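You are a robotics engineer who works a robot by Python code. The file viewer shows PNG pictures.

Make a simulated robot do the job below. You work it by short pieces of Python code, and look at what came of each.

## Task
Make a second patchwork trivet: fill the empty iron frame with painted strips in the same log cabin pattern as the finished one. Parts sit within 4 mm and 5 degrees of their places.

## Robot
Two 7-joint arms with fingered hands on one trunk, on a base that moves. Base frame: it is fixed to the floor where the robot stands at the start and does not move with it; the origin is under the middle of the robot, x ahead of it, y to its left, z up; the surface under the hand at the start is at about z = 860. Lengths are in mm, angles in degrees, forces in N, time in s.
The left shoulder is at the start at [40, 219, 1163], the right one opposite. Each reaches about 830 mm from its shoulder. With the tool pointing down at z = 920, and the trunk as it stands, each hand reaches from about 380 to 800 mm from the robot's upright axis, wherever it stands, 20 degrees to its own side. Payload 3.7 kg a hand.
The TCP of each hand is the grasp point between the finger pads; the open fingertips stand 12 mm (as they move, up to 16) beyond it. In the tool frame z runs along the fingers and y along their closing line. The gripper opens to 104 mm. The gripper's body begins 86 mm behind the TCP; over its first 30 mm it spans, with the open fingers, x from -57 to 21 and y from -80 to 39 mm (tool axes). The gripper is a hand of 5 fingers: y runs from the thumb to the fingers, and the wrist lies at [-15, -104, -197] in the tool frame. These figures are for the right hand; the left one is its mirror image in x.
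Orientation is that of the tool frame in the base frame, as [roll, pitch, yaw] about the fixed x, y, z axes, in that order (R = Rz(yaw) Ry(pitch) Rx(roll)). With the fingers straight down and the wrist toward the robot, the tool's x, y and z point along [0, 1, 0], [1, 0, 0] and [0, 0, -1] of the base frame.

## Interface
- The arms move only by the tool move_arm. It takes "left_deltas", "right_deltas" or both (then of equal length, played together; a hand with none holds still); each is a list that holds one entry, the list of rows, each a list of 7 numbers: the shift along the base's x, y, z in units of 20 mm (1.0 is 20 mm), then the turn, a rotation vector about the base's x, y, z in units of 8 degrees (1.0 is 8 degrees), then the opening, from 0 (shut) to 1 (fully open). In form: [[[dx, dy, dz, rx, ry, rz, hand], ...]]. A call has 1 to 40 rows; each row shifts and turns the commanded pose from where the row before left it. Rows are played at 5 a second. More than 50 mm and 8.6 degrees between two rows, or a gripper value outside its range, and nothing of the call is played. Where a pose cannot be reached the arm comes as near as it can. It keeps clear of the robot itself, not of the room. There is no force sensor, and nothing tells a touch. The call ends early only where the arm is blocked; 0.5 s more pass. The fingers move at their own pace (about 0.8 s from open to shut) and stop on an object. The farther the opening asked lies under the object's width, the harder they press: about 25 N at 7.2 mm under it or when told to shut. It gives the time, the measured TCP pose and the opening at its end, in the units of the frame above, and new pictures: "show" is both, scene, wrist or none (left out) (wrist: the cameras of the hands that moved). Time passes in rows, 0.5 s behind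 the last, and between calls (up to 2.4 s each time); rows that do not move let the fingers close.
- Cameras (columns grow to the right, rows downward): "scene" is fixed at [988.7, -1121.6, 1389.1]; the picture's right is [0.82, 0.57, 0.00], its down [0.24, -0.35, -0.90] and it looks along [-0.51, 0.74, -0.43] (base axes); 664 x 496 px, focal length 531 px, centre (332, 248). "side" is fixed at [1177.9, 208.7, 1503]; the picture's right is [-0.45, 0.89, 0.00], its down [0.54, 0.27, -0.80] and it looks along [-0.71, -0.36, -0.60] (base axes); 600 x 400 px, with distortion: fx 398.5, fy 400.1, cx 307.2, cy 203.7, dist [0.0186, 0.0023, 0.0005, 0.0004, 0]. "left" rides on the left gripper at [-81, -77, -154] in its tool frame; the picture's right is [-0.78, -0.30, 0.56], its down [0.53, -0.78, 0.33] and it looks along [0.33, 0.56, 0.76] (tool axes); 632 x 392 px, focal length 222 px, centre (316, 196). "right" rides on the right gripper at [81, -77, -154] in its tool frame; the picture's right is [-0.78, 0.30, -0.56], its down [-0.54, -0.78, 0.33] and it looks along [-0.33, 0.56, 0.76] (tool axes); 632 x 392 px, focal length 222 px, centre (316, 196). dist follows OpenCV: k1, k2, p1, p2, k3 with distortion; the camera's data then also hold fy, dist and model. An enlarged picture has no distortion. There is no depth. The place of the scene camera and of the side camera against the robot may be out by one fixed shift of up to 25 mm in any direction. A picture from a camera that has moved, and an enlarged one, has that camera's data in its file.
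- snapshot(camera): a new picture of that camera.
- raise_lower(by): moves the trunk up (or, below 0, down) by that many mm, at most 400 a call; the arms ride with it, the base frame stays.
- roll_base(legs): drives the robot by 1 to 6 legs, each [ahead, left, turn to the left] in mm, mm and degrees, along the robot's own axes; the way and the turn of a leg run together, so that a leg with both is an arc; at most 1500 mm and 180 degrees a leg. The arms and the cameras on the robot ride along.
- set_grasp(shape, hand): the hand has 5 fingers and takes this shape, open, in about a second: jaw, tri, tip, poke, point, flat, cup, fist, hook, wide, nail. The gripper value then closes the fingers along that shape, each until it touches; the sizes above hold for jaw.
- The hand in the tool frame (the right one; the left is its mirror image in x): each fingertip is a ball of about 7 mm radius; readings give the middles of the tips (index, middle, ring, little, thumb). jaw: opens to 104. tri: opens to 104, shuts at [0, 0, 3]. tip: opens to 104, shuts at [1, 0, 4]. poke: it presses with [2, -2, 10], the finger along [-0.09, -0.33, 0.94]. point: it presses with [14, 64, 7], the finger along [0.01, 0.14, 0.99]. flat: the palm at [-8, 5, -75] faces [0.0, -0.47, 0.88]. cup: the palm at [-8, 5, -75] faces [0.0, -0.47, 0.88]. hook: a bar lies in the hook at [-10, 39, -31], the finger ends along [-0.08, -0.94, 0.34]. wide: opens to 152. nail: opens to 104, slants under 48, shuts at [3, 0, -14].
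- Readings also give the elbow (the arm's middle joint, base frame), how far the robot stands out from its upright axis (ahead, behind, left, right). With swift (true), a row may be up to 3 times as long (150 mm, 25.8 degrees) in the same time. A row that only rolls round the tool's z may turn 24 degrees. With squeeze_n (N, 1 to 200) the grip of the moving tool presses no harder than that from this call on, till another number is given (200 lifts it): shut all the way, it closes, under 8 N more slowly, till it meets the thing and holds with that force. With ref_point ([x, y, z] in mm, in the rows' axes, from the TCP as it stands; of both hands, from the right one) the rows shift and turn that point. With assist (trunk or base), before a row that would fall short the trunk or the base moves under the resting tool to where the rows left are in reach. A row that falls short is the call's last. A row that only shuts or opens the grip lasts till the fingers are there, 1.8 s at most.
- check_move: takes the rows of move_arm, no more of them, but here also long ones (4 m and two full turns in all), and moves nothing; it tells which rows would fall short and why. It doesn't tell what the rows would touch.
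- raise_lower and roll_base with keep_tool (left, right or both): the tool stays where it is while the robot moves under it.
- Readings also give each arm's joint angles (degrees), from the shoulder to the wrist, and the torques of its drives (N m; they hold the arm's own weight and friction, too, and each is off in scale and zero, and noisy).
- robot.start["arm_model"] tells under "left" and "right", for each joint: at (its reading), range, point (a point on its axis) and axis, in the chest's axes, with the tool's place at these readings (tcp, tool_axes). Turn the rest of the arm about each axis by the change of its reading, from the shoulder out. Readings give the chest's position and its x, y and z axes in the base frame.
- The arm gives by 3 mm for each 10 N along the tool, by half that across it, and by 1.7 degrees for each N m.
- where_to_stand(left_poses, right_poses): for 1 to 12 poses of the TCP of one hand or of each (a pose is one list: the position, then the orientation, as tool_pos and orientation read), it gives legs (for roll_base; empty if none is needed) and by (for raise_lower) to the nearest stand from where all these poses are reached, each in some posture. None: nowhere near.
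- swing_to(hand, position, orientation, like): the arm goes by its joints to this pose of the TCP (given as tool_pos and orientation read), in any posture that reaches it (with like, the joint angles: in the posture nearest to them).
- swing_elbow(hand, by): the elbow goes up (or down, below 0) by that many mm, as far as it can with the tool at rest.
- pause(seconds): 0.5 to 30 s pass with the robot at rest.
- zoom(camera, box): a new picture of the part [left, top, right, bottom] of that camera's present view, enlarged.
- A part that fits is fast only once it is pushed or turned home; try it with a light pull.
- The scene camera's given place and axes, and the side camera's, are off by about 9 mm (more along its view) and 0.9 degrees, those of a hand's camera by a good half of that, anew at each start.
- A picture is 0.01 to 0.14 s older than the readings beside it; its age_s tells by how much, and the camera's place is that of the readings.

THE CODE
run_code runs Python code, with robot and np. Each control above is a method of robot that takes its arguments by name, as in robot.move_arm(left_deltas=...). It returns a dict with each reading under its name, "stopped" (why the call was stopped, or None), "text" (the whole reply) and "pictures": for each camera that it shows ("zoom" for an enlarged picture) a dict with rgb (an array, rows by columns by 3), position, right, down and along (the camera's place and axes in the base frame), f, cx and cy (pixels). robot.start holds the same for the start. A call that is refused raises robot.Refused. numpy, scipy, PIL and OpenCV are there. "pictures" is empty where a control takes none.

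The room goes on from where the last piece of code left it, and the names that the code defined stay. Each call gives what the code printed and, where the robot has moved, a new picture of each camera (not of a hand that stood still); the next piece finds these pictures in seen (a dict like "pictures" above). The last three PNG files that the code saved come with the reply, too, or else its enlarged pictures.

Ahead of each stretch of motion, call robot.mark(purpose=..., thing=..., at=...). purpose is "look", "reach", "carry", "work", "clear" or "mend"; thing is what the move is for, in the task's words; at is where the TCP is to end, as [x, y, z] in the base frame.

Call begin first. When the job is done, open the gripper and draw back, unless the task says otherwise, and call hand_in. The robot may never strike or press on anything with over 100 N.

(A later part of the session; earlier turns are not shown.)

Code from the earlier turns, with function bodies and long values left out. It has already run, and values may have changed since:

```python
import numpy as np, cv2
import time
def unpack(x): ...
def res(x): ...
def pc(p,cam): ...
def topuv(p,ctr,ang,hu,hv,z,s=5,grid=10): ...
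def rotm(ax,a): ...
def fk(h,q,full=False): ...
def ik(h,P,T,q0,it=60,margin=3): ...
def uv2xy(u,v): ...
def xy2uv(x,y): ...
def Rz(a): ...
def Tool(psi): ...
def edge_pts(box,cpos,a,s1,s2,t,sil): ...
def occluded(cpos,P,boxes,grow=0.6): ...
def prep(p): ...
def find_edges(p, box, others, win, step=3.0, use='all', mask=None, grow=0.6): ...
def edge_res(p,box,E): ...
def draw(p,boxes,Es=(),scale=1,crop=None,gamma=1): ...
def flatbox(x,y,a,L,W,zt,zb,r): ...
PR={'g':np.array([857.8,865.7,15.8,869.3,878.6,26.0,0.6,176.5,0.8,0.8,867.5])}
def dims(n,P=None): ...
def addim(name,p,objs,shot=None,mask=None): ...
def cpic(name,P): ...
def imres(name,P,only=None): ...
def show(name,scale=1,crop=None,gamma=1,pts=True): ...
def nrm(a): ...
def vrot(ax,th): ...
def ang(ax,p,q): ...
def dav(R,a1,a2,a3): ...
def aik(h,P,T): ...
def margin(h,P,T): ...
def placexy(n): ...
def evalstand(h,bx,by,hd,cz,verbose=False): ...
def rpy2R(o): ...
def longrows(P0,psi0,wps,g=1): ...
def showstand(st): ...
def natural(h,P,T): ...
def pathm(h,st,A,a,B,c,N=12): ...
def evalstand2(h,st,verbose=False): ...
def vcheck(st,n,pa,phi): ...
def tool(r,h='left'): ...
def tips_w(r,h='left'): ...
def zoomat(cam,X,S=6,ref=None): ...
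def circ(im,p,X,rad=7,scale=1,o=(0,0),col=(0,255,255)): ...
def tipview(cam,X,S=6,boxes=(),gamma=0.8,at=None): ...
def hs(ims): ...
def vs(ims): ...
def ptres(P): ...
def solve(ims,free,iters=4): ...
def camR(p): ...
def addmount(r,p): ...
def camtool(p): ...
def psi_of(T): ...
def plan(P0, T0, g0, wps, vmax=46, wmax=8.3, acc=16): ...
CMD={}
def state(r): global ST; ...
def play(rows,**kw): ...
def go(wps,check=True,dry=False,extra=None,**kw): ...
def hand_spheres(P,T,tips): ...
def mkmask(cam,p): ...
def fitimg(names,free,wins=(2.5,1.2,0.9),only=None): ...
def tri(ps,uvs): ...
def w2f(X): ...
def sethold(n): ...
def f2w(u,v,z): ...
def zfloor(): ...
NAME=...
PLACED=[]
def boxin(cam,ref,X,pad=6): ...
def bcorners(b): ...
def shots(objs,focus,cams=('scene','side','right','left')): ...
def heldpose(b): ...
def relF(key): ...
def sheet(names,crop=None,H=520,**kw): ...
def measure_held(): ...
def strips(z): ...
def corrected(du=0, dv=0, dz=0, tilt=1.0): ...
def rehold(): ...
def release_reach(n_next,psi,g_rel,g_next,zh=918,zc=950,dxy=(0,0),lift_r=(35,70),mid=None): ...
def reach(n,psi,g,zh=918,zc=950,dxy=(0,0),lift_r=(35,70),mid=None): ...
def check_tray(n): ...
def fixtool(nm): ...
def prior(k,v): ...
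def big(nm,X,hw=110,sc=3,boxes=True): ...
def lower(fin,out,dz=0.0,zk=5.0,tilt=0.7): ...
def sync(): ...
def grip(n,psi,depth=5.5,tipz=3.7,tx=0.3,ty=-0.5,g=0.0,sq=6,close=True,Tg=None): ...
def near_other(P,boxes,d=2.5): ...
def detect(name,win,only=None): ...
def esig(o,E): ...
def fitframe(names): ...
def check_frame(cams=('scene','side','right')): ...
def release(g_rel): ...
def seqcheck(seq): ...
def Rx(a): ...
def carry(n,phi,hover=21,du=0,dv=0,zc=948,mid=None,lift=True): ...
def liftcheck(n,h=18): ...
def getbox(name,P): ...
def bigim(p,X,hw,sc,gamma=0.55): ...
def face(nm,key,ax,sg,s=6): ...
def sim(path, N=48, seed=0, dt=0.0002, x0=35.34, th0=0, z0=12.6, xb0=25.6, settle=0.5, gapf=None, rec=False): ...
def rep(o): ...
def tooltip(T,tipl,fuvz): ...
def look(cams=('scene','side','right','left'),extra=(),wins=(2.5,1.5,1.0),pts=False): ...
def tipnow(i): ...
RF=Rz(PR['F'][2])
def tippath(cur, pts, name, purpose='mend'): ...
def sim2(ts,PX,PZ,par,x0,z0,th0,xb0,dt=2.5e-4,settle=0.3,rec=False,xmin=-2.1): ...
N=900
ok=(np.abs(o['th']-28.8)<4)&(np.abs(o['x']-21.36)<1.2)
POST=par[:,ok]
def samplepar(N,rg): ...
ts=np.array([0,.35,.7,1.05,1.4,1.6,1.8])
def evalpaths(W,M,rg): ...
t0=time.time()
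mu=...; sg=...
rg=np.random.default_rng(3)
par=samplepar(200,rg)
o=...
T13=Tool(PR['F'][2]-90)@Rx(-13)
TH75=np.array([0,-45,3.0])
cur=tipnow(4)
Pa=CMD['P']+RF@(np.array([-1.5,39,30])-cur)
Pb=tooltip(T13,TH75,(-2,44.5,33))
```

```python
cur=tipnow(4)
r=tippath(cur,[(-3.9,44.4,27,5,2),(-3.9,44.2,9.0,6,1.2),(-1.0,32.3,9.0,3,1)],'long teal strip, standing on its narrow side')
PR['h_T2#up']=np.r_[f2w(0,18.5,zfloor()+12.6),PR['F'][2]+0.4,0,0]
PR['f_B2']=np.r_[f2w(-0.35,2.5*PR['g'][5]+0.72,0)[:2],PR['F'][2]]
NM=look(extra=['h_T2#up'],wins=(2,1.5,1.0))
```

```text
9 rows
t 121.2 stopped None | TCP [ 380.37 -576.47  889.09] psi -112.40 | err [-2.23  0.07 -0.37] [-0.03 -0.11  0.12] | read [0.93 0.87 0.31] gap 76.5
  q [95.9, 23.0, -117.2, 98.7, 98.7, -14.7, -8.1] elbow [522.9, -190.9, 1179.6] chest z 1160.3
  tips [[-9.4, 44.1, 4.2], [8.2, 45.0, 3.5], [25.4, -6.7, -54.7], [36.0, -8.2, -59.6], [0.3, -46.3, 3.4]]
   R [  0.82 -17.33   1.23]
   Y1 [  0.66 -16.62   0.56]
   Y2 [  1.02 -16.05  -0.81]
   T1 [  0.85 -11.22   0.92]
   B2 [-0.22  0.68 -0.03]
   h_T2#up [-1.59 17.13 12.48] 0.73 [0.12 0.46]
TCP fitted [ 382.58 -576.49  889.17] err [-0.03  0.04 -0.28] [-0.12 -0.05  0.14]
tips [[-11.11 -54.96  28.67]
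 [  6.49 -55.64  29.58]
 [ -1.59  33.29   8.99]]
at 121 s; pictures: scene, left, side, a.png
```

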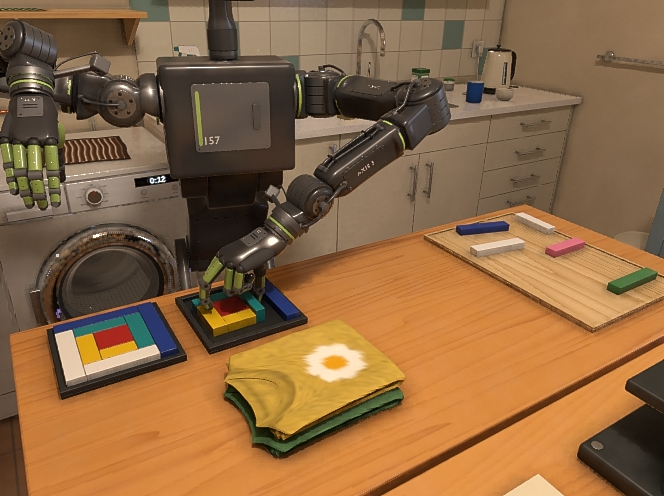

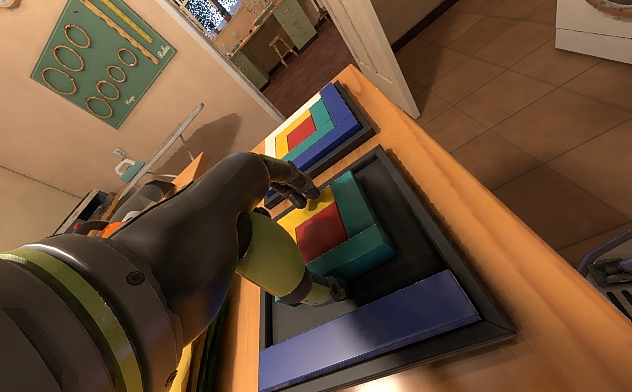

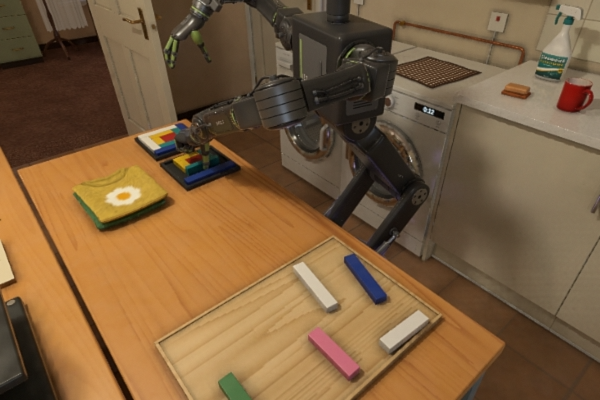

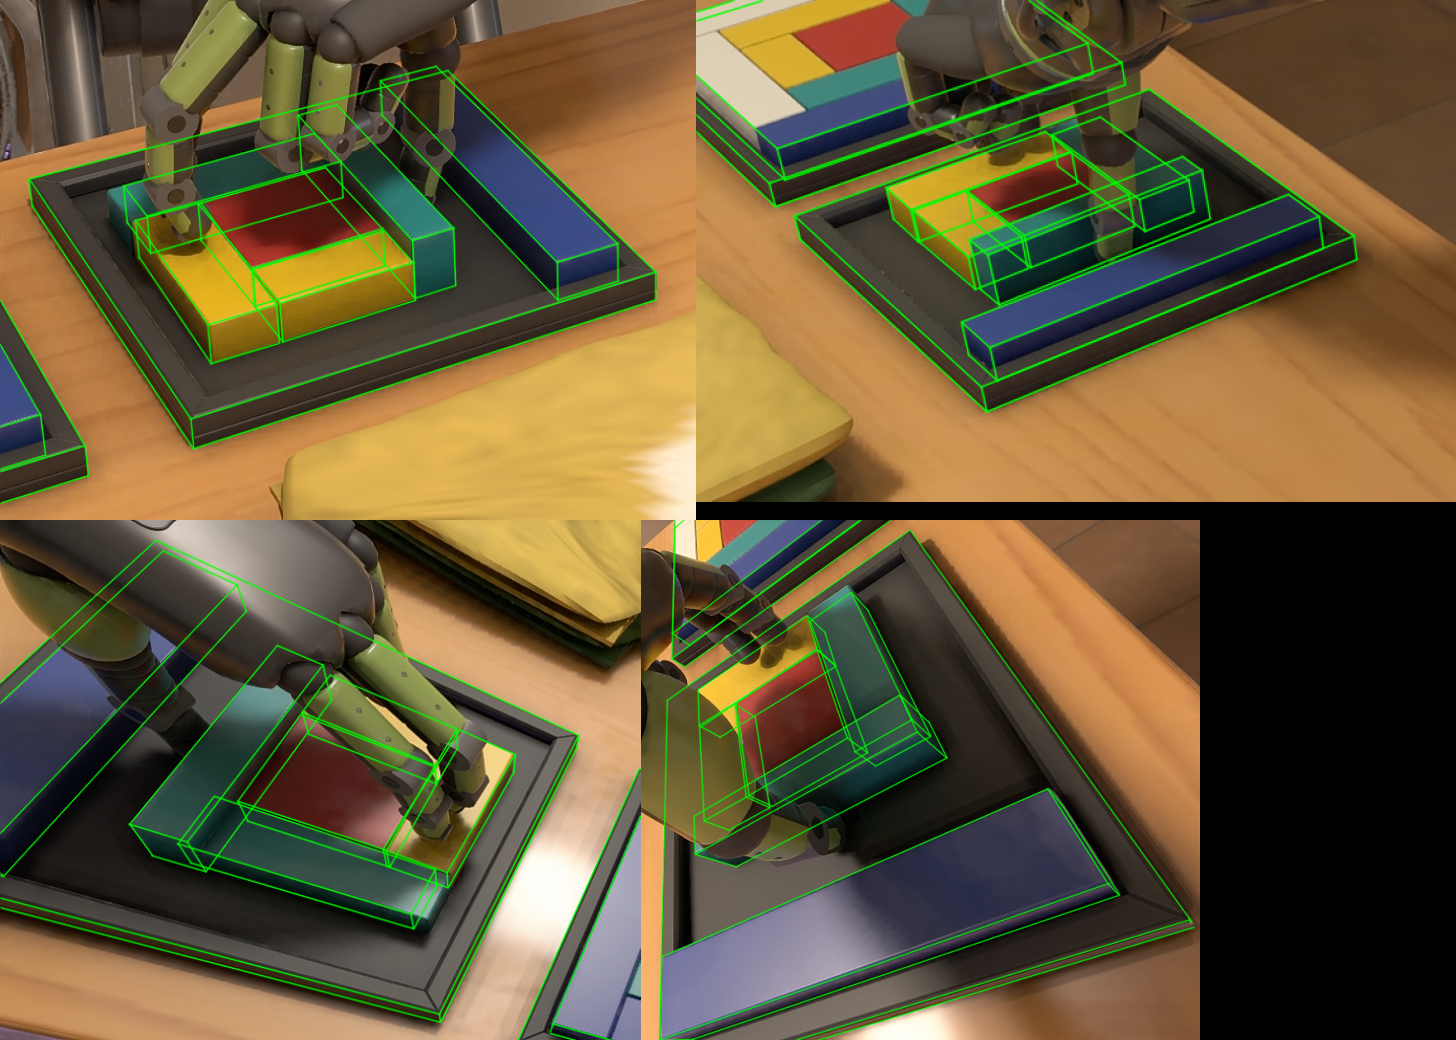

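```python
PR['f_T1']=np.r_[f2w(-1.5*PR['g'][5]+0.8,-0.5*PR['g'][5]-17,0)[:2],PR['F'][2]+90.5]
sync()
FI75=np.array([0,44.4,4.0]); Tq=lambda a:Tool(PR['F'][2]-90)@Rx(a)
Pa=tooltip(Tq(-13),TH75,(-1.6,37,14)); Pb=tooltip(Tq(-7),TH75,(-1.6,42,35)); Pc=tooltip(Tq(7),FI75,(-1.6,-5,28))
robot.mark(purpose='mend',thing='long teal strip, standing on its narrow side',at=Pc.round().tolist())
r=go([dict(p=Pa,T=Tq(-13),v=6,r=3),dict(p=Pb,T=Tq(-7),v=18,r=8),dict(p=Pc,T=Tq(7),v=22)])
NM=look(extra=['h_T2#up'],wins=(1.5,1.0))
```

```text
8 rows
t 123.2 stopped None | TCP [ 401.89 -530.9   903.28] psi -112.63 | err [ 0.13 -0.18 -0.48] [-0.03 -0.03 -0.13] | read [-0.69 -0.8   0.82] gap 75.5
  q [105.0, 19.6, -119.1, 98.2, 105.4, -34.9, -6.5] elbow [512.2, -203.5, 1233.5] chest z 1163.7
  tips [[-9.4, 44.1, 4.2], [8.2, 45.0, 3.5], [25.4, -6.7, -54.7], [36.0, -8.2, -59.6], [0.0, -45.3, 2.9]]
   R [  1.12 -17.63   0.82]
   Y1 [  0.26 -16.58   0.27]
   Y2 [  0.99 -16.68   0.65]
   T1 [  1.02 -17.72   0.66]
   B2 [-0.53  0.73 -0.01]
   h_T2#up [-1.54 17.11 12.43] 0.68 [-0.17  0.32]
TCP fitted [ 402.47 -531.62  904.58] err [ 0.72 -0.89  0.81] [-0.09  0.02 -0.2 ]
tips [[-10.14  -5.21  28.71]
 [  7.45  -6.25  29.31]
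 [ -0.44  83.35  40.77]]
at 123 s; pictures: scene, left, side, a.png
```

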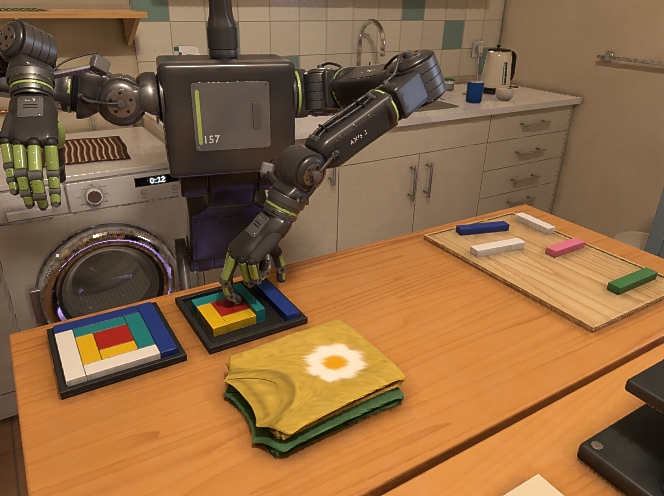

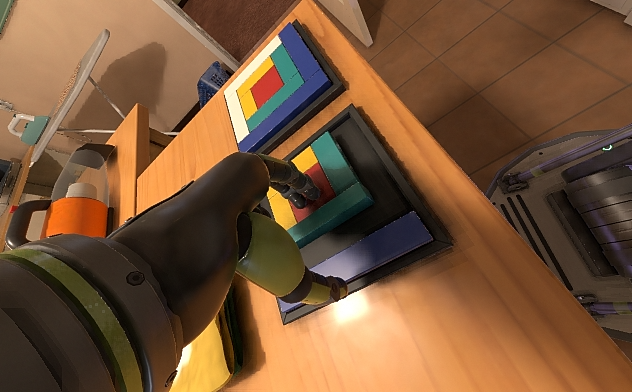

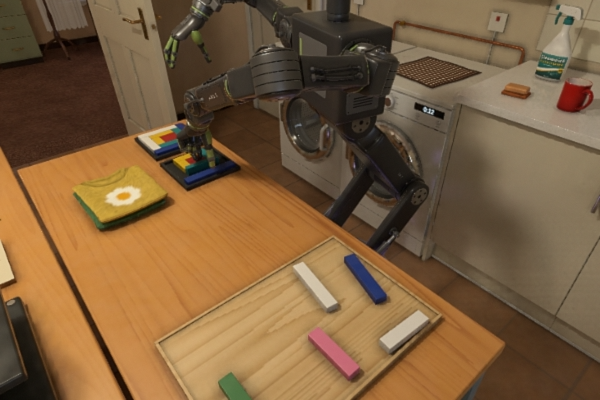

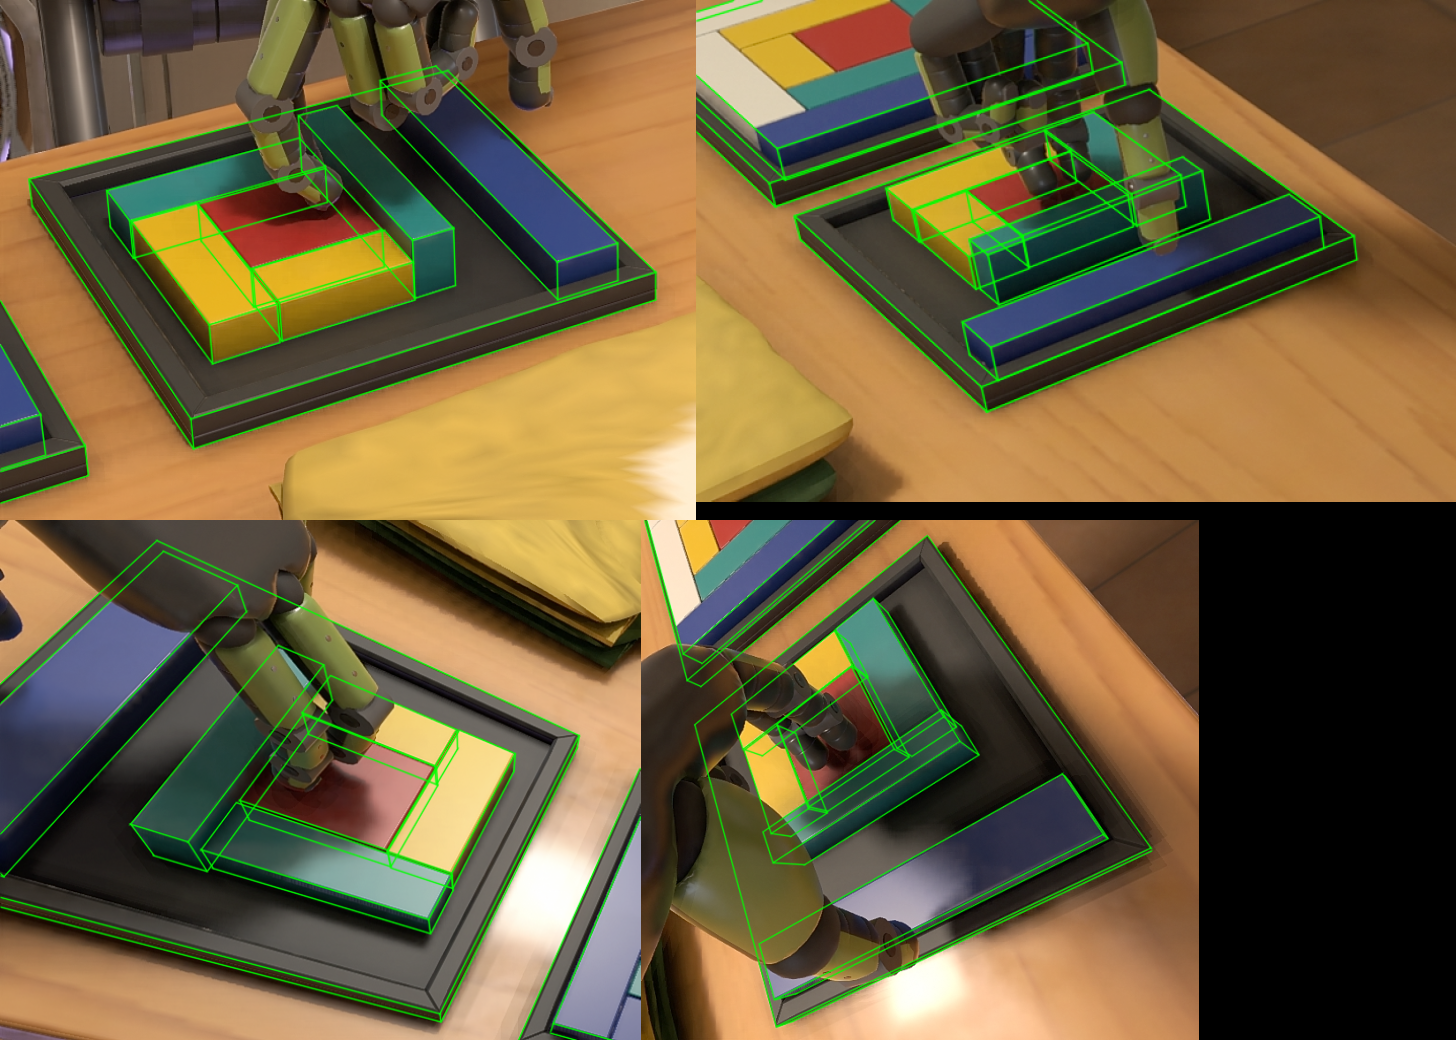

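```python
cur=tipnow([0,1])
r=tippath(cur,[(-1.5,-1.5,24.6,3,1.5),(-1.5,2.0,24.6,3,1.5),(-1.5,7.5,27.0,3,2),(-1.5,13,29.0,3,2),(-1.5,21,29.9,3,1)],'long teal strip, standing on its narrow side')
PR['f_T2']=np.r_[f2w(-1.5,38.3,0)[:2],PR['F'][2]+0.6]; PLACED.append('T2')
NM=look(wins=(2,1.5,1.0))
```

```text
11 rows
t 125.8 stopped None | TCP [ 412.27 -505.17  904.67] psi -112.60 | err [0.43 0.81 0.02] [-0.02 -0.01 -0.09] | read [-1.07 -0.73  0.63] gap 75.6
  q [105.7, 24.5, -119.7, 102.5, 104.1, -35.0, -7.2] elbow [517.7, -172.9, 1234.5] chest z 1163.7
  tips [[-9.4, 44.1, 4.2], [8.2, 45.0, 3.5], [25.4, -6.7, -54.7], [36.0, -8.2, -59.6], [0.0, -45.3, 2.9]]
   R [  1.1  -17.05   0.49]
   Y1 [  0.29 -16.65   0.63]
   Y2 [  1.01 -16.65   0.61]
   T1 [  1.   -17.48   0.62]
   B2 [-0.29  0.72 -0.01]
   T2 [-1.68 -1.22  0.49]
TCP fitted [ 412.11 -505.1   905.52] err [0.27 0.87 0.86] [-0.04 -0.02 -0.23]
tips [[-11.41  22.99  29.61]
 [  6.19  21.94  30.2 ]
 [ -1.67 111.53  41.75]]
at 126 s; pictures: scene, left, side, a.png
```

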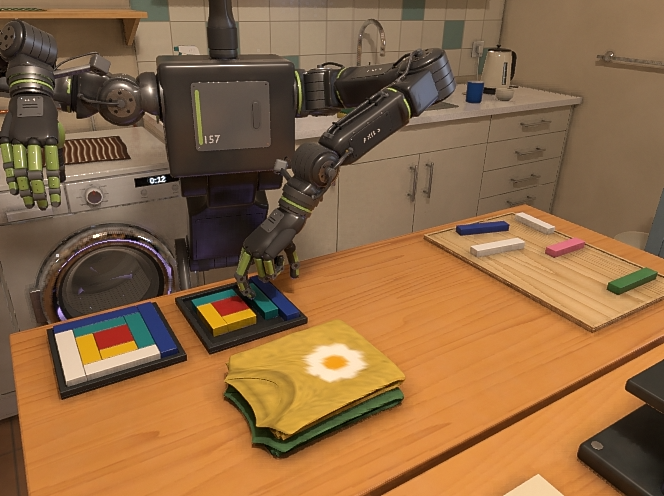

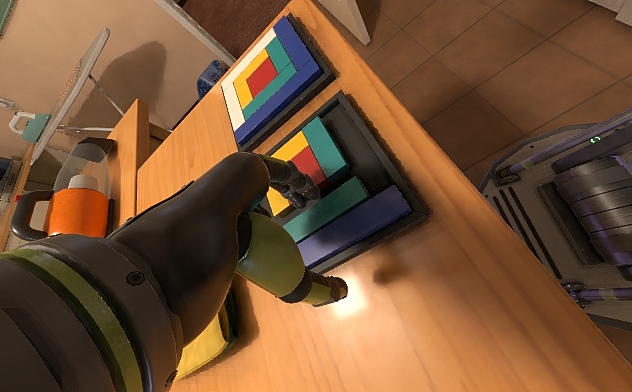

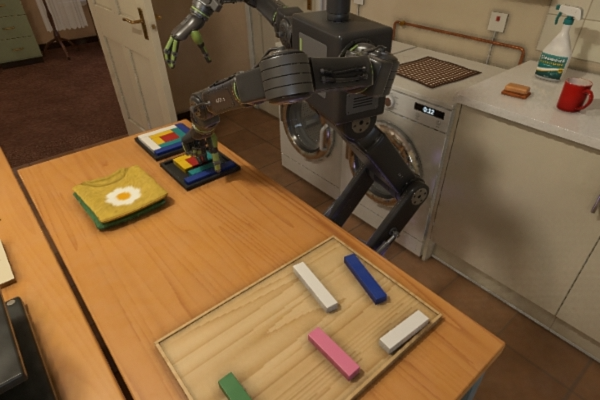

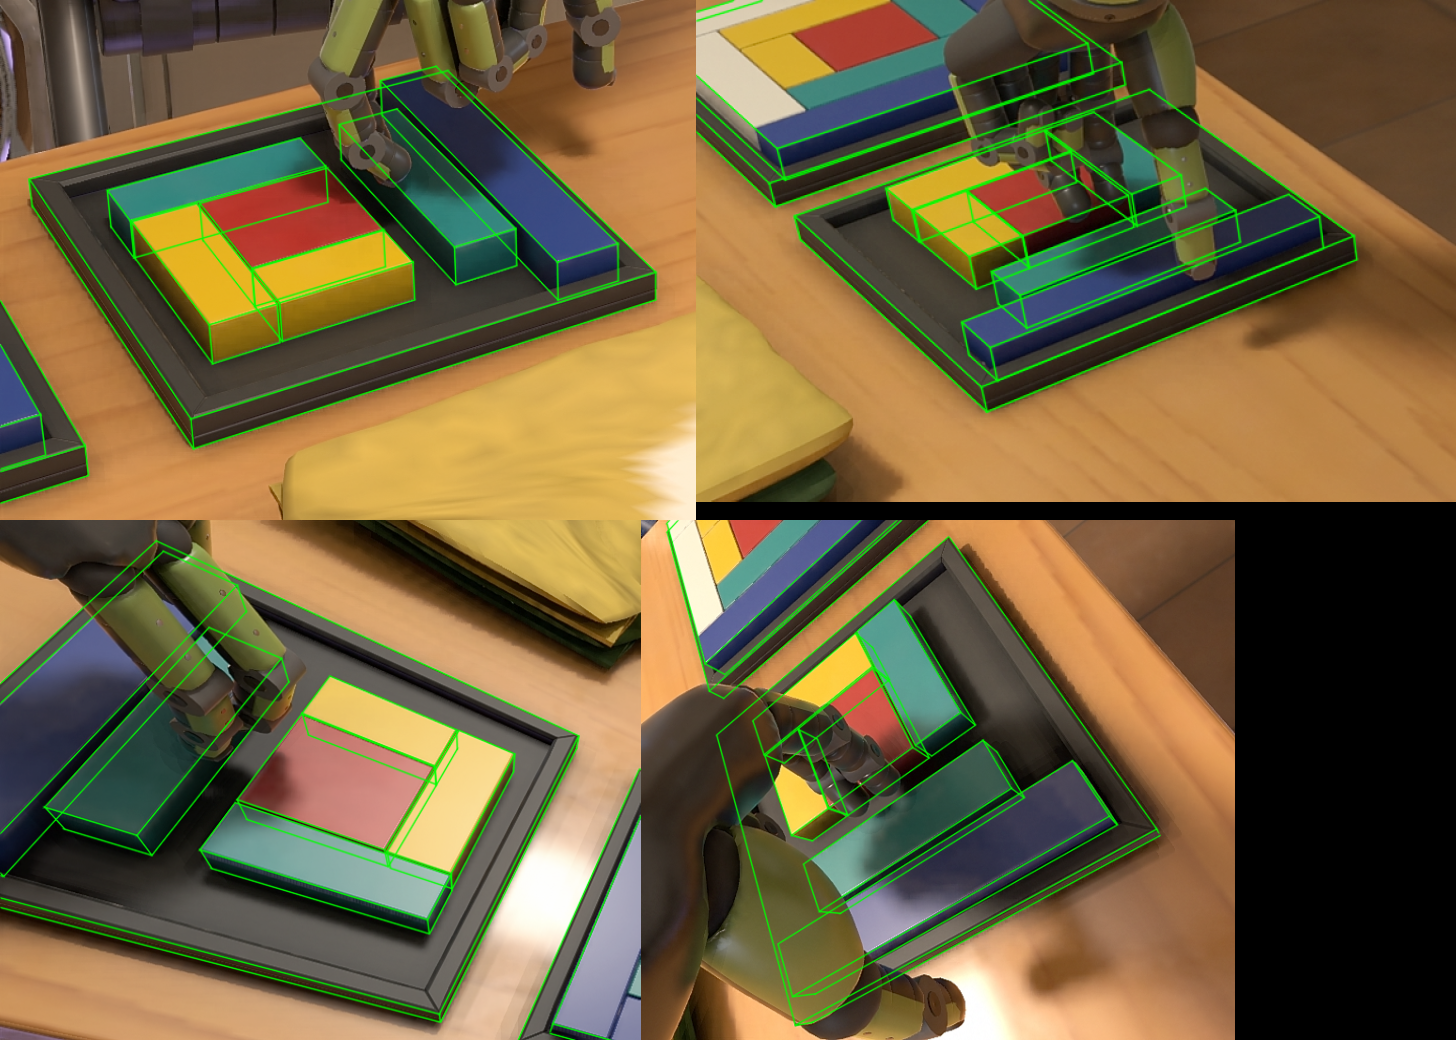

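```python
sync(); cur=tipnow(1)
r=tippath(cur,[(-63.5,38,29,20,5),(-63.5,38,15.6,7,1.5),(-57.9,38,15.4,2.5,0.6),(-62,38,17,5,2),(-62,36,32,14,8),(22.3,-78.5,32,30,8),(22.3,-78.5,27,12,1)],'long teal strip and the block, pushed back to their places')
PR['f_T2'][:2]+=RF[:2,0]*1.8
NM=look(wins=(2,1.5,1.0))
```

```text
16 rows
t 129.5 stopped None | TCP [ 388.31 -604.35  900.52] psi -112.65 | err [-0.24 -0.29 -1.8 ] [ 0.01 -0.01  0.07] | read [-1.41  0.65 -0.02] gap 75.6
  q [99.0, 8.1, -113.5, 81.7, 108.3, -39.9, -10.3] elbow [486.5, -265.9, 1207.4] chest z 1164.8
  tips [[-9.4, 44.1, 4.2], [8.2, 45.0, 3.5], [25.4, -6.7, -54.7], [36.0, -8.2, -59.6], [0.0, -45.3, 2.9]]
   R [  1.05 -17.12   0.55]
   Y1 [  0.07 -16.67   0.31]
   Y2 [  1.11 -16.54   0.55]
   T1 [  0.69 -17.45   0.6 ]
   B2 [-0.52  0.71  0.02]
   T2 [-0.87 -0.99  0.55]
TCP fitted [ 389.25 -604.53  901.15] err [ 0.7  -0.47 -1.17] [-0.09  0.1  -0.  ]
tips [[  5.52 -77.64  25.34]
 [ 23.12 -78.68  25.92]
 [ 15.28  10.93  37.29]]
at 129 s; pictures: scene, left, side, a.png
```

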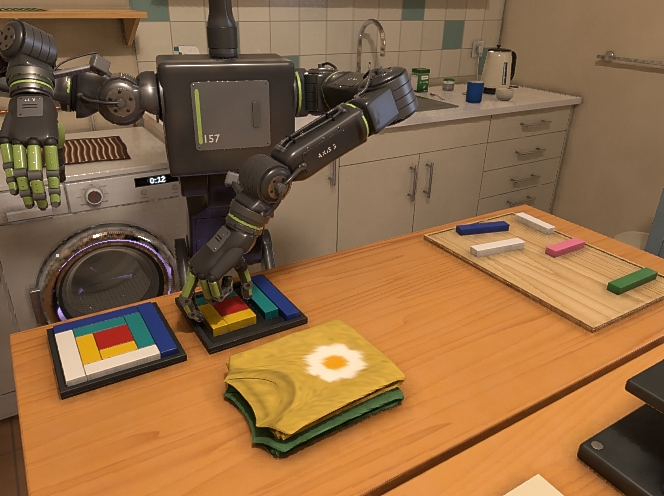

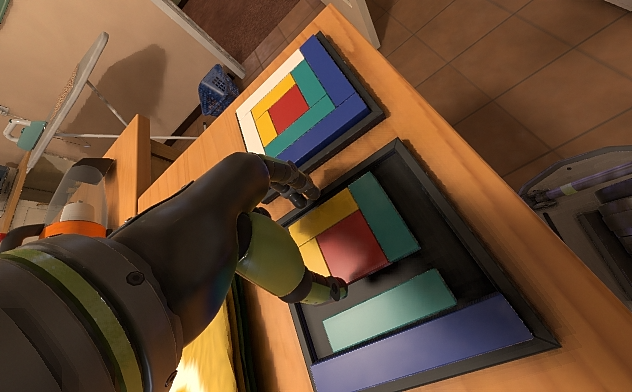

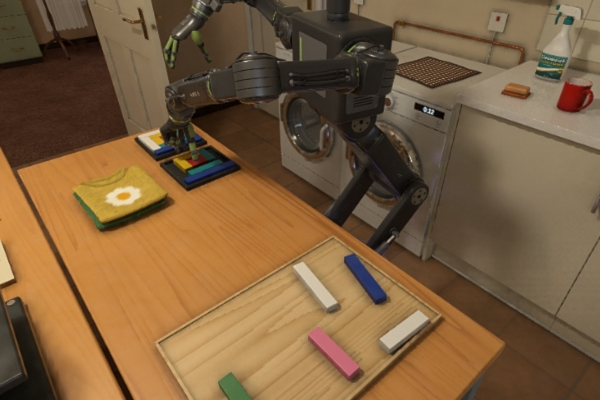

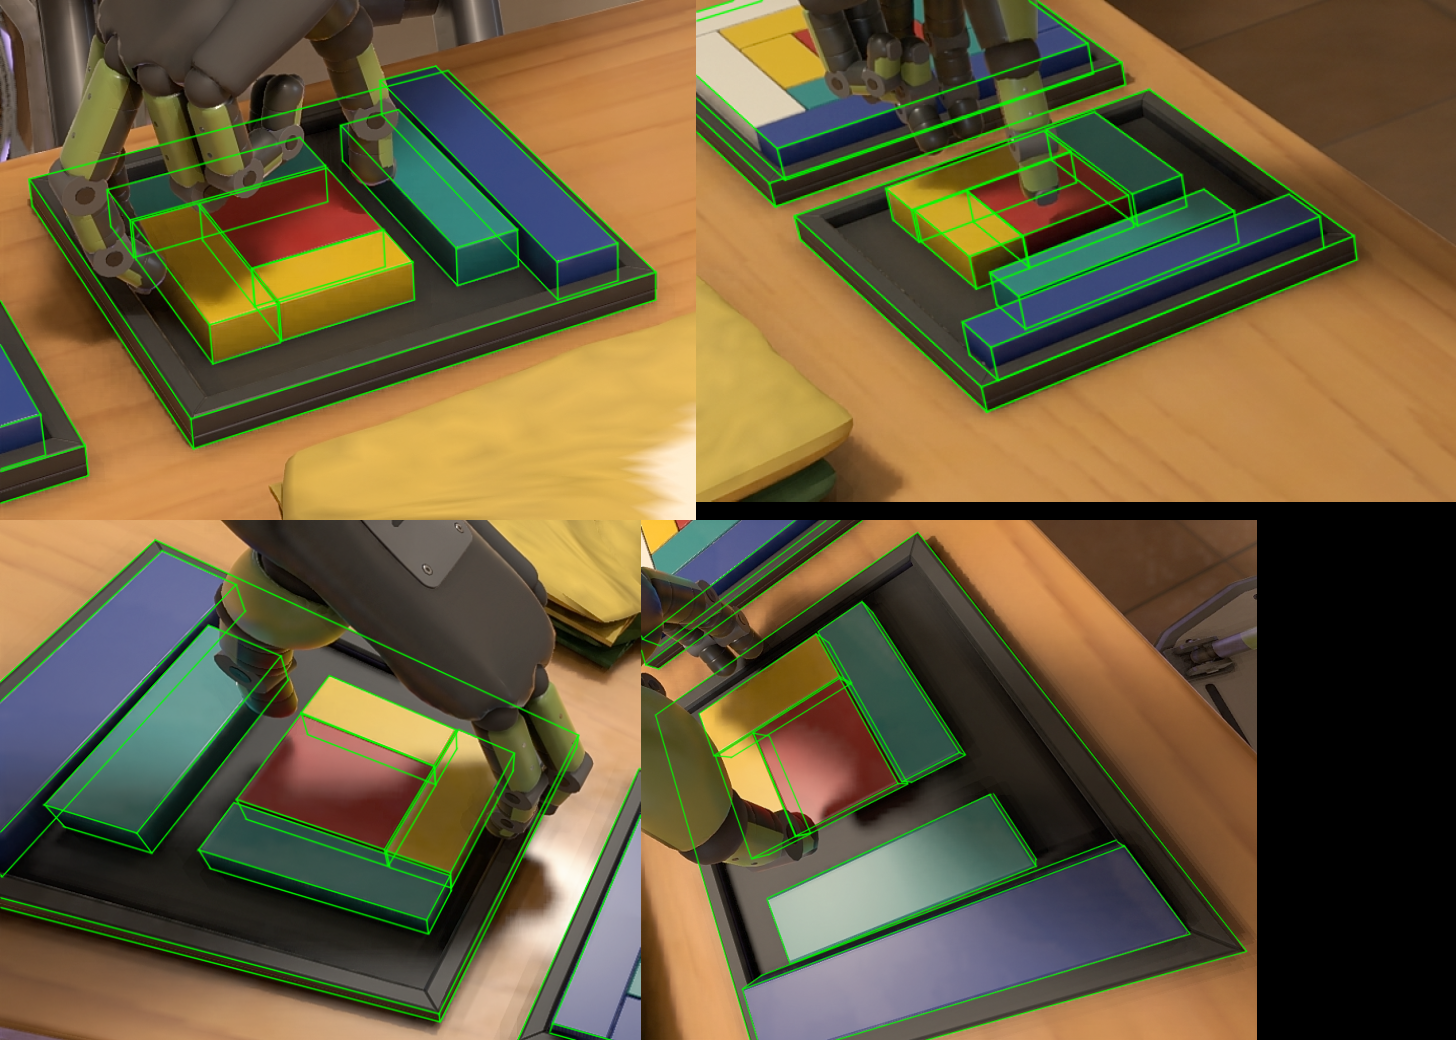

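```python
sync(); cur=tipnow([0,1])
r=tippath(cur,[(14.2,-78.0,15.5,6,1.5),(13.8,-70,15.0,3.5,2),(13.2,-57.2,15.0,3.5,1)],'the block of strips, pushed back to its place')
for k in('f_R','f_Y1','f_Y2'): PR[k][:2]+=RF[:2,1]*17.3
NM=look(wins=(2.5,1.5,1.0))
```

```text
8 rows
t 131.4 stopped None | TCP [ 395.15 -585.49  890.96] psi -112.63 | err [-1.09 -0.74  0.44] [ 0.08 -0.16  0.09] | read [-0.95 -0.61 -0.56] gap 75.4
  q [99.6, 11.1, -115.6, 85.8, 107.3, -37.6, -9.8] elbow [495.5, -249.4, 1208.0] chest z 1165.0
  tips [[-9.4, 44.8, 3.6], [7.7, 44.8, 4.1], [25.4, -6.7, -54.7], [36.0, -8.2, -59.6], [0.0, -45.3, 2.9]]
   R [ 0.18 -1.08  1.04]
   Y1 [ 0.73 -0.36  1.2 ]
   Y2 [ 1.51 -0.22  0.13]
   T1 [  0.88 -17.4    0.9 ]
   B2 [-0.65  0.74 -0.07]
   T2 [-0.78 -1.13  0.55]
TCP fitted [ 396.18 -585.29  891.38] err [-0.06 -0.55  0.86] [-0.07 -0.08  0.06]
tips [[  4.62 -57.99  16.09]
 [ 21.72 -57.98  15.61]
 [ 14.26  31.36  27.5 ]]
at 131 s; pictures: scene, left, side, a.png
```

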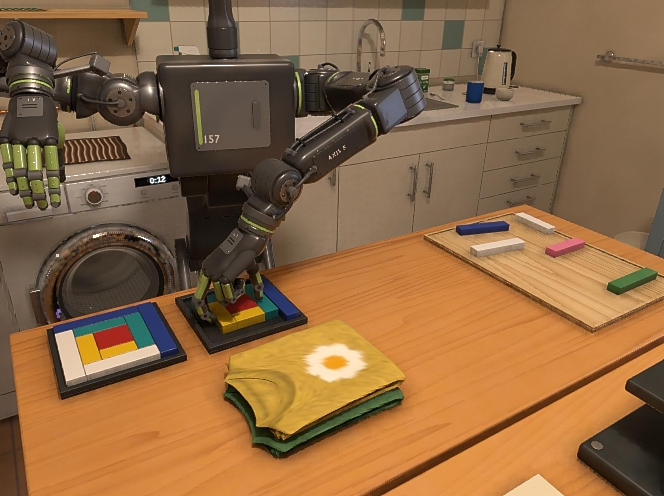

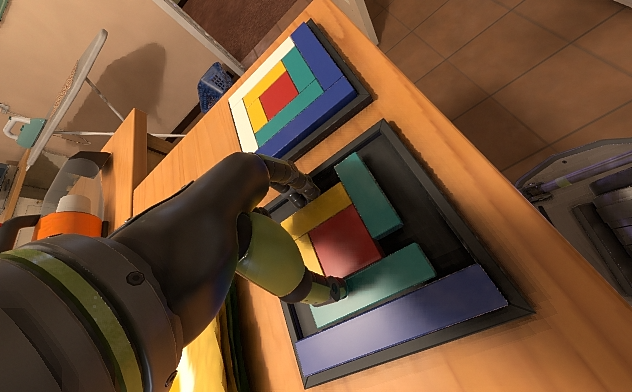

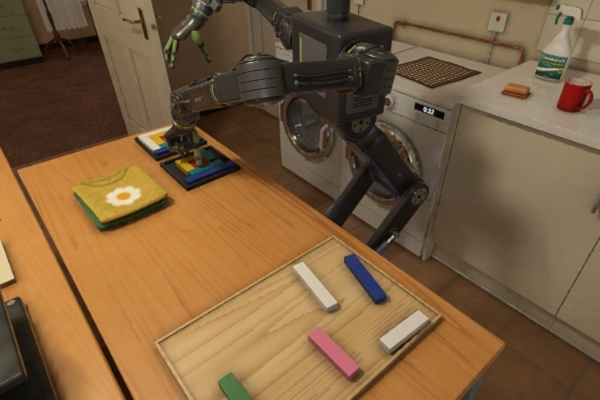

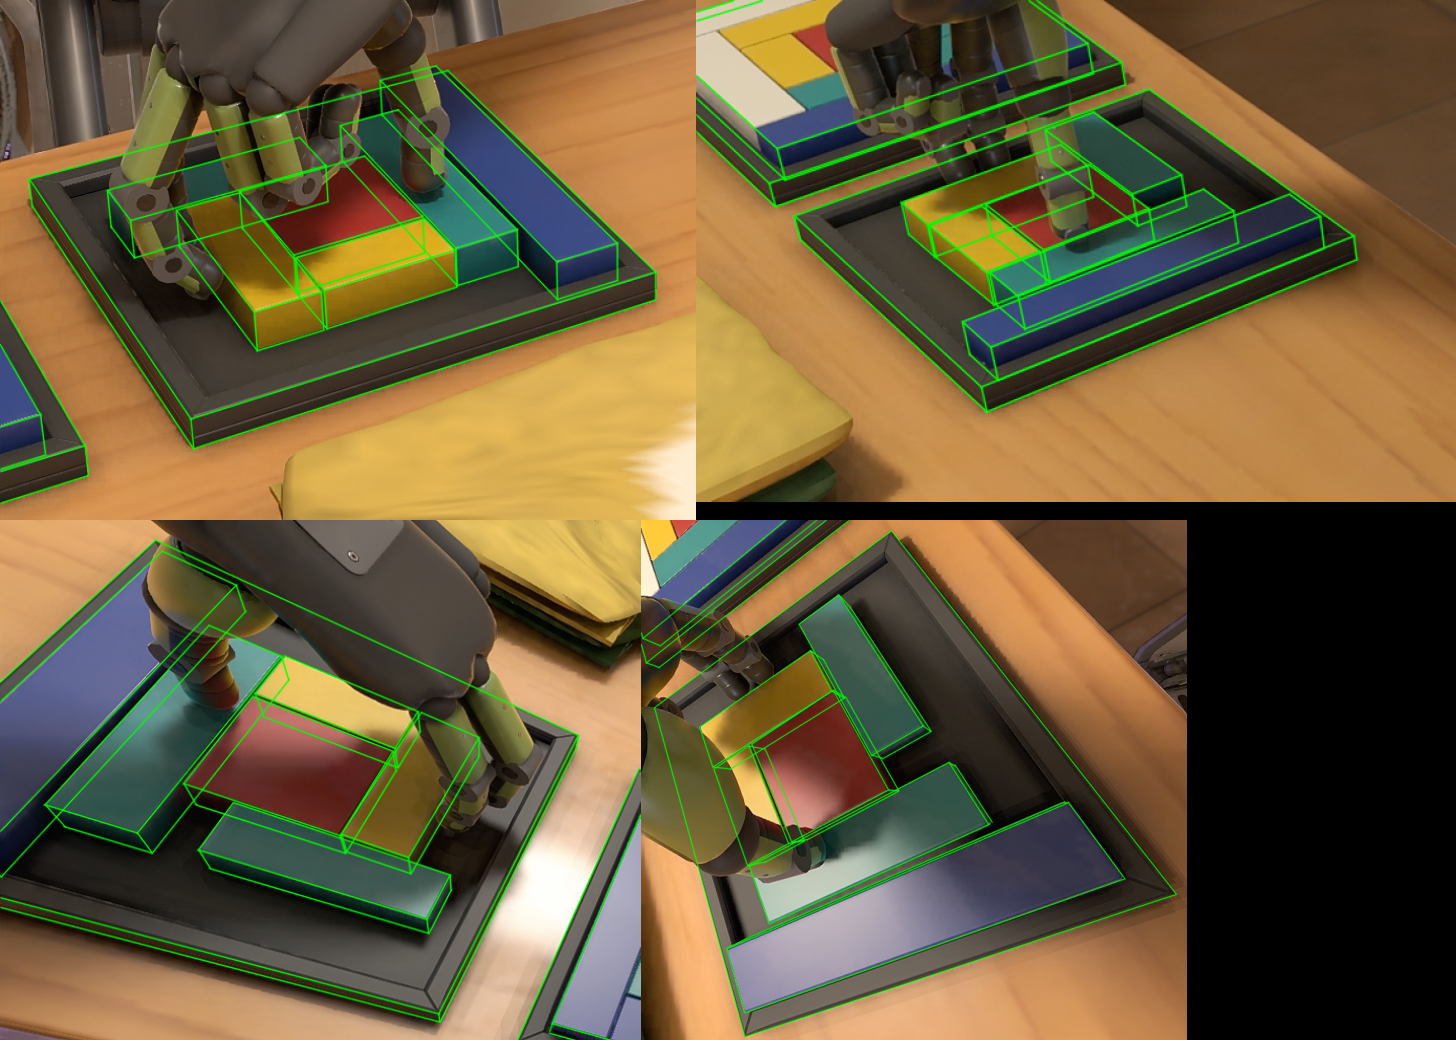

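```python
sync(); cur=tipnow([0,1])
r=tippath(cur,[(cur[0]-0.5,cur[1]+1.5,cur[2]-0.3,2,0.3),(cur[0]-0.5,-63,17,5,2),(8,-74,30,14,6),(-38.1,-78.5,30,22,7),(-38.1,-78.3,15.8,6,1.5),(-38.2,-70,14.6,3.5,2),(-38.4,-57.6,14.2,3.5,1)],'the block of strips, pushed back to its place')
PR['f_T1'][:2]+=RF[:2,1]*17.3
for k in('f_R','f_Y1','f_Y2','f_T2'): PR[k][:2]+=RF[:2,1]*0.7
NM=look(wins=(2.0,1.5,1.0))
```

```text
14 rows
t 134.5 stopped None | TCP [ 347.16 -565.16  888.73] psi -112.62 | err [-1.52  0.05 -1.  ] [0.28 0.07 0.06] | read [0.24 0.76 0.37] gap 75.4
  q [103.7, 10.1, -118.6, 96.6, 98.5, -33.1, 6.1] elbow [490.6, -253.6, 1227.5] chest z 1161.5
  tips [[-9.4, 44.8, 3.6], [7.7, 44.8, 4.1], [25.4, -6.7, -54.7], [36.0, -8.2, -59.6], [0.0, -45.3, 2.9]]
   R [ 0.72 -0.36  0.92]
   Y1 [1.04 0.43 0.62]
   Y2 [1.04 0.22 0.17]
   T1 [ 0.48  0.25 -0.51]
   B2 [-0.28  0.76  0.06]
   T2 [-0.73 -0.42  0.1 ]
TCP fitted [ 347.62 -564.79  889.26] err [-1.06  0.41 -0.47] [0.17 0.08 0.13]
tips [[-48.01 -57.63  13.89]
 [-30.91 -57.58  13.38]
 [-38.54  31.71  25.48]]
at 135 s; pictures: scene, left, side, a.png
```

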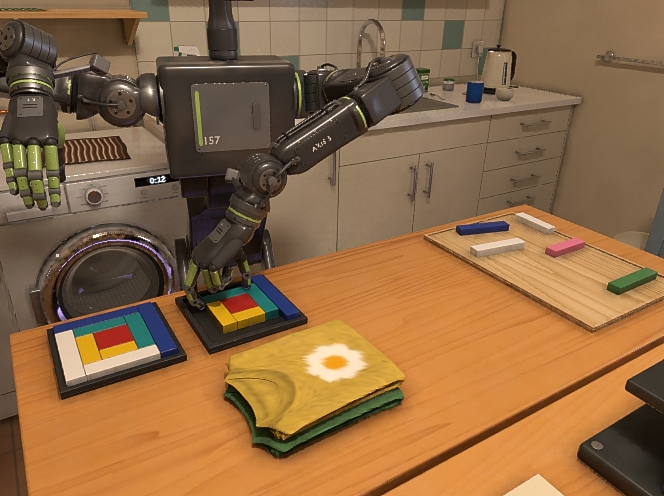

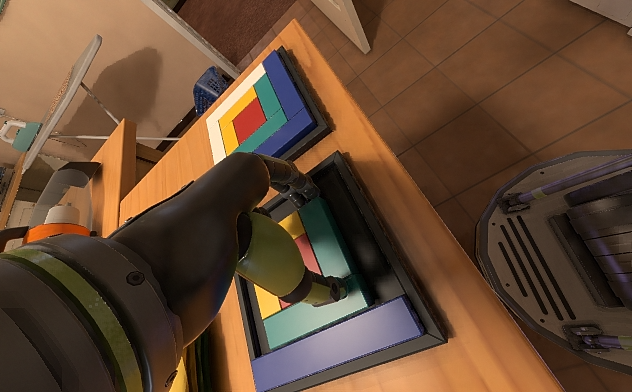

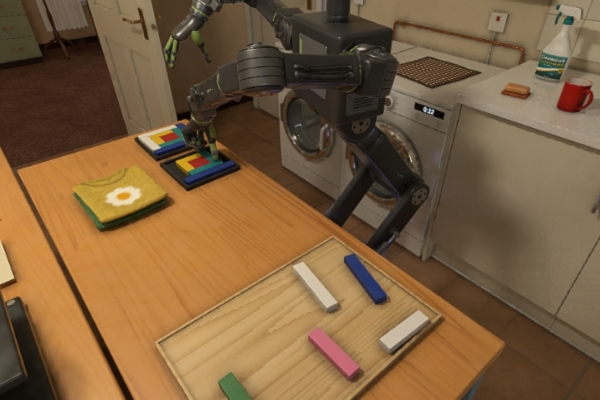

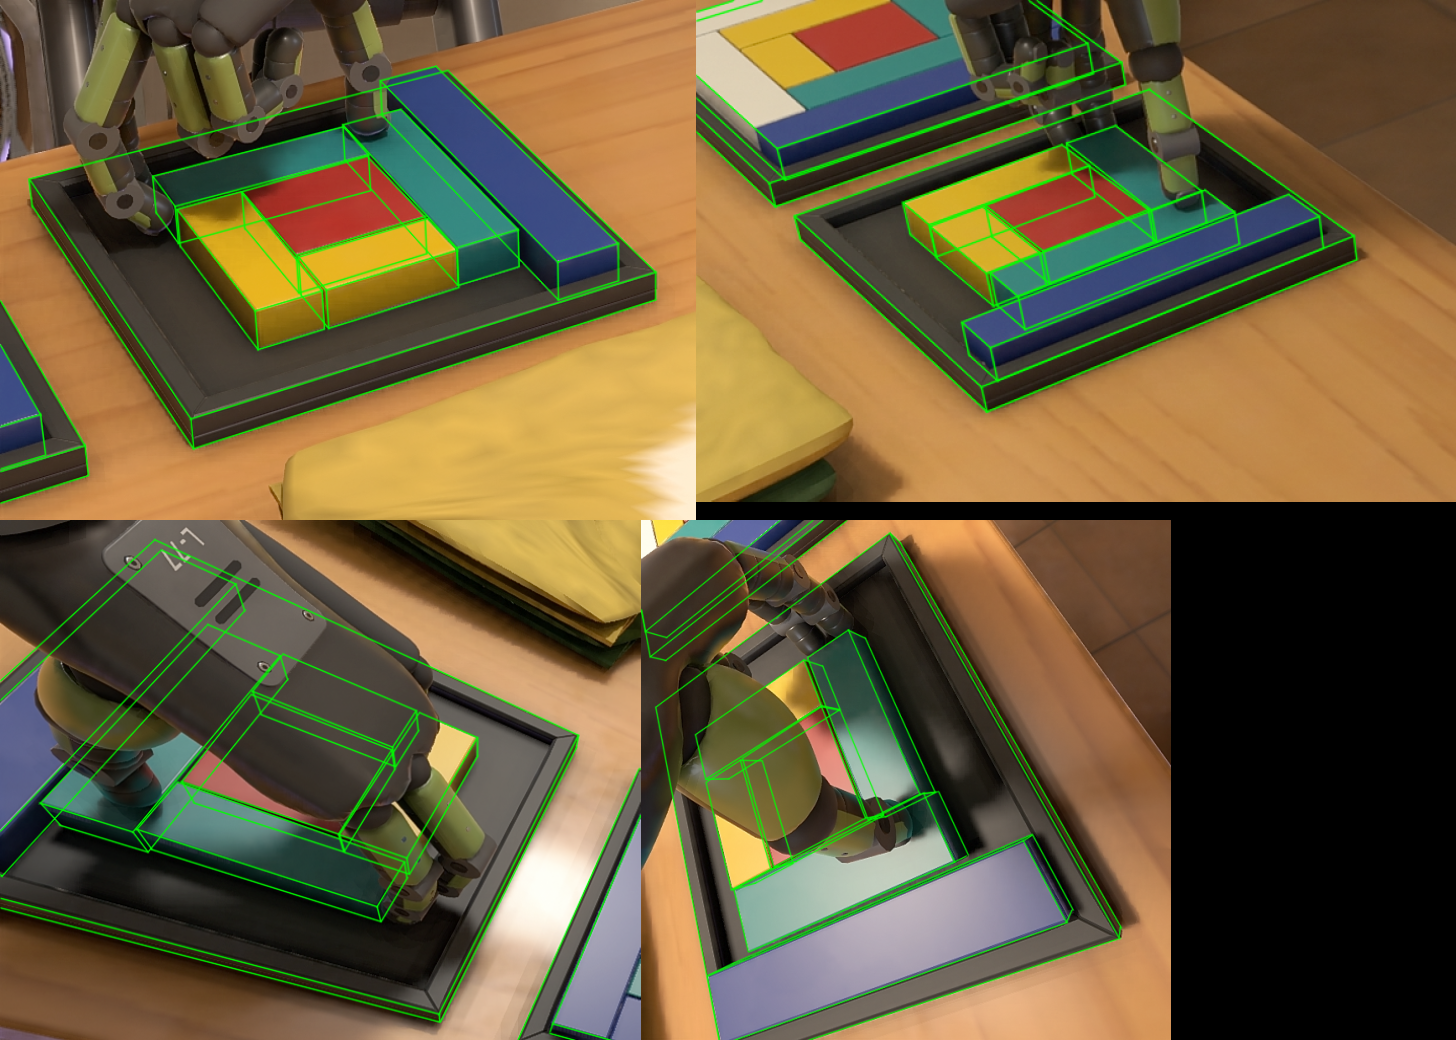

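```python
sync(); P0=CMD['P']; x,y,a=PR['t_W1']; psi=a+90
wps=[dict(p=P0+RF@[0,-4,3],v=5,r=2),dict(p=P0+RF@[0,-4,55],v=25,r=(25,70)),dict(p=[625,-290,955],T=Tool(-25),r=200),dict(p=[x,y,945],T=Tool(psi),g=0.345,r=(90,28)),dict(p=[x,y,914],v=25)]
robot.mark(purpose='reach',thing=NAME['W1'],at=[round(x),round(y),885])
r=go(wps)
if r: NM=check_tray('W1'); NF=check_frame()
```

```text
28 rows
t 140.6 stopped None | TCP [688.43 146.48 914.37] psi 64.17 | err [-0.5   1.77  0.37] [0.08 0.18 0.02] | read [ 0.27 -0.08 -0.37] gap 36.3
  q [120.0, 104.7, -121.8, 94.5, 45.8, -89.7, 93.2] elbow [363.3, 177.4, 1122.5] chest z 1165.8
  tips [[-9.7, 25.0, 3.2], [8.9, 24.3, 4.9], [25.0, -6.7, -55.8], [35.9, -7.7, -63.0], [-0.3, -25.2, 3.2]]
fit 0.49 pts 201 moved [-0.03 -0.14 -0.14] shot [ 0.01 -0.04 -0.63 -0.01  0.07 -0.1 ]
TCP fitted [688.64 145.89 914.69] err [-0.29  1.18  0.69] [0.02 0.09 0.08]
frame moved [-0.02 -0.03  0.03]
   R [ 1.07 -0.38  0.49]
   Y1 [0.62 0.37 0.44]
   Y2 [0.91 0.14 0.46]
   T1 [0.56 0.21 0.19]
   B2 [-0.28  0.72  0.02]
   T2 [-0.61 -0.11  0.08]
at 141 s; pictures: scene, left, side, a.png, b.png
```

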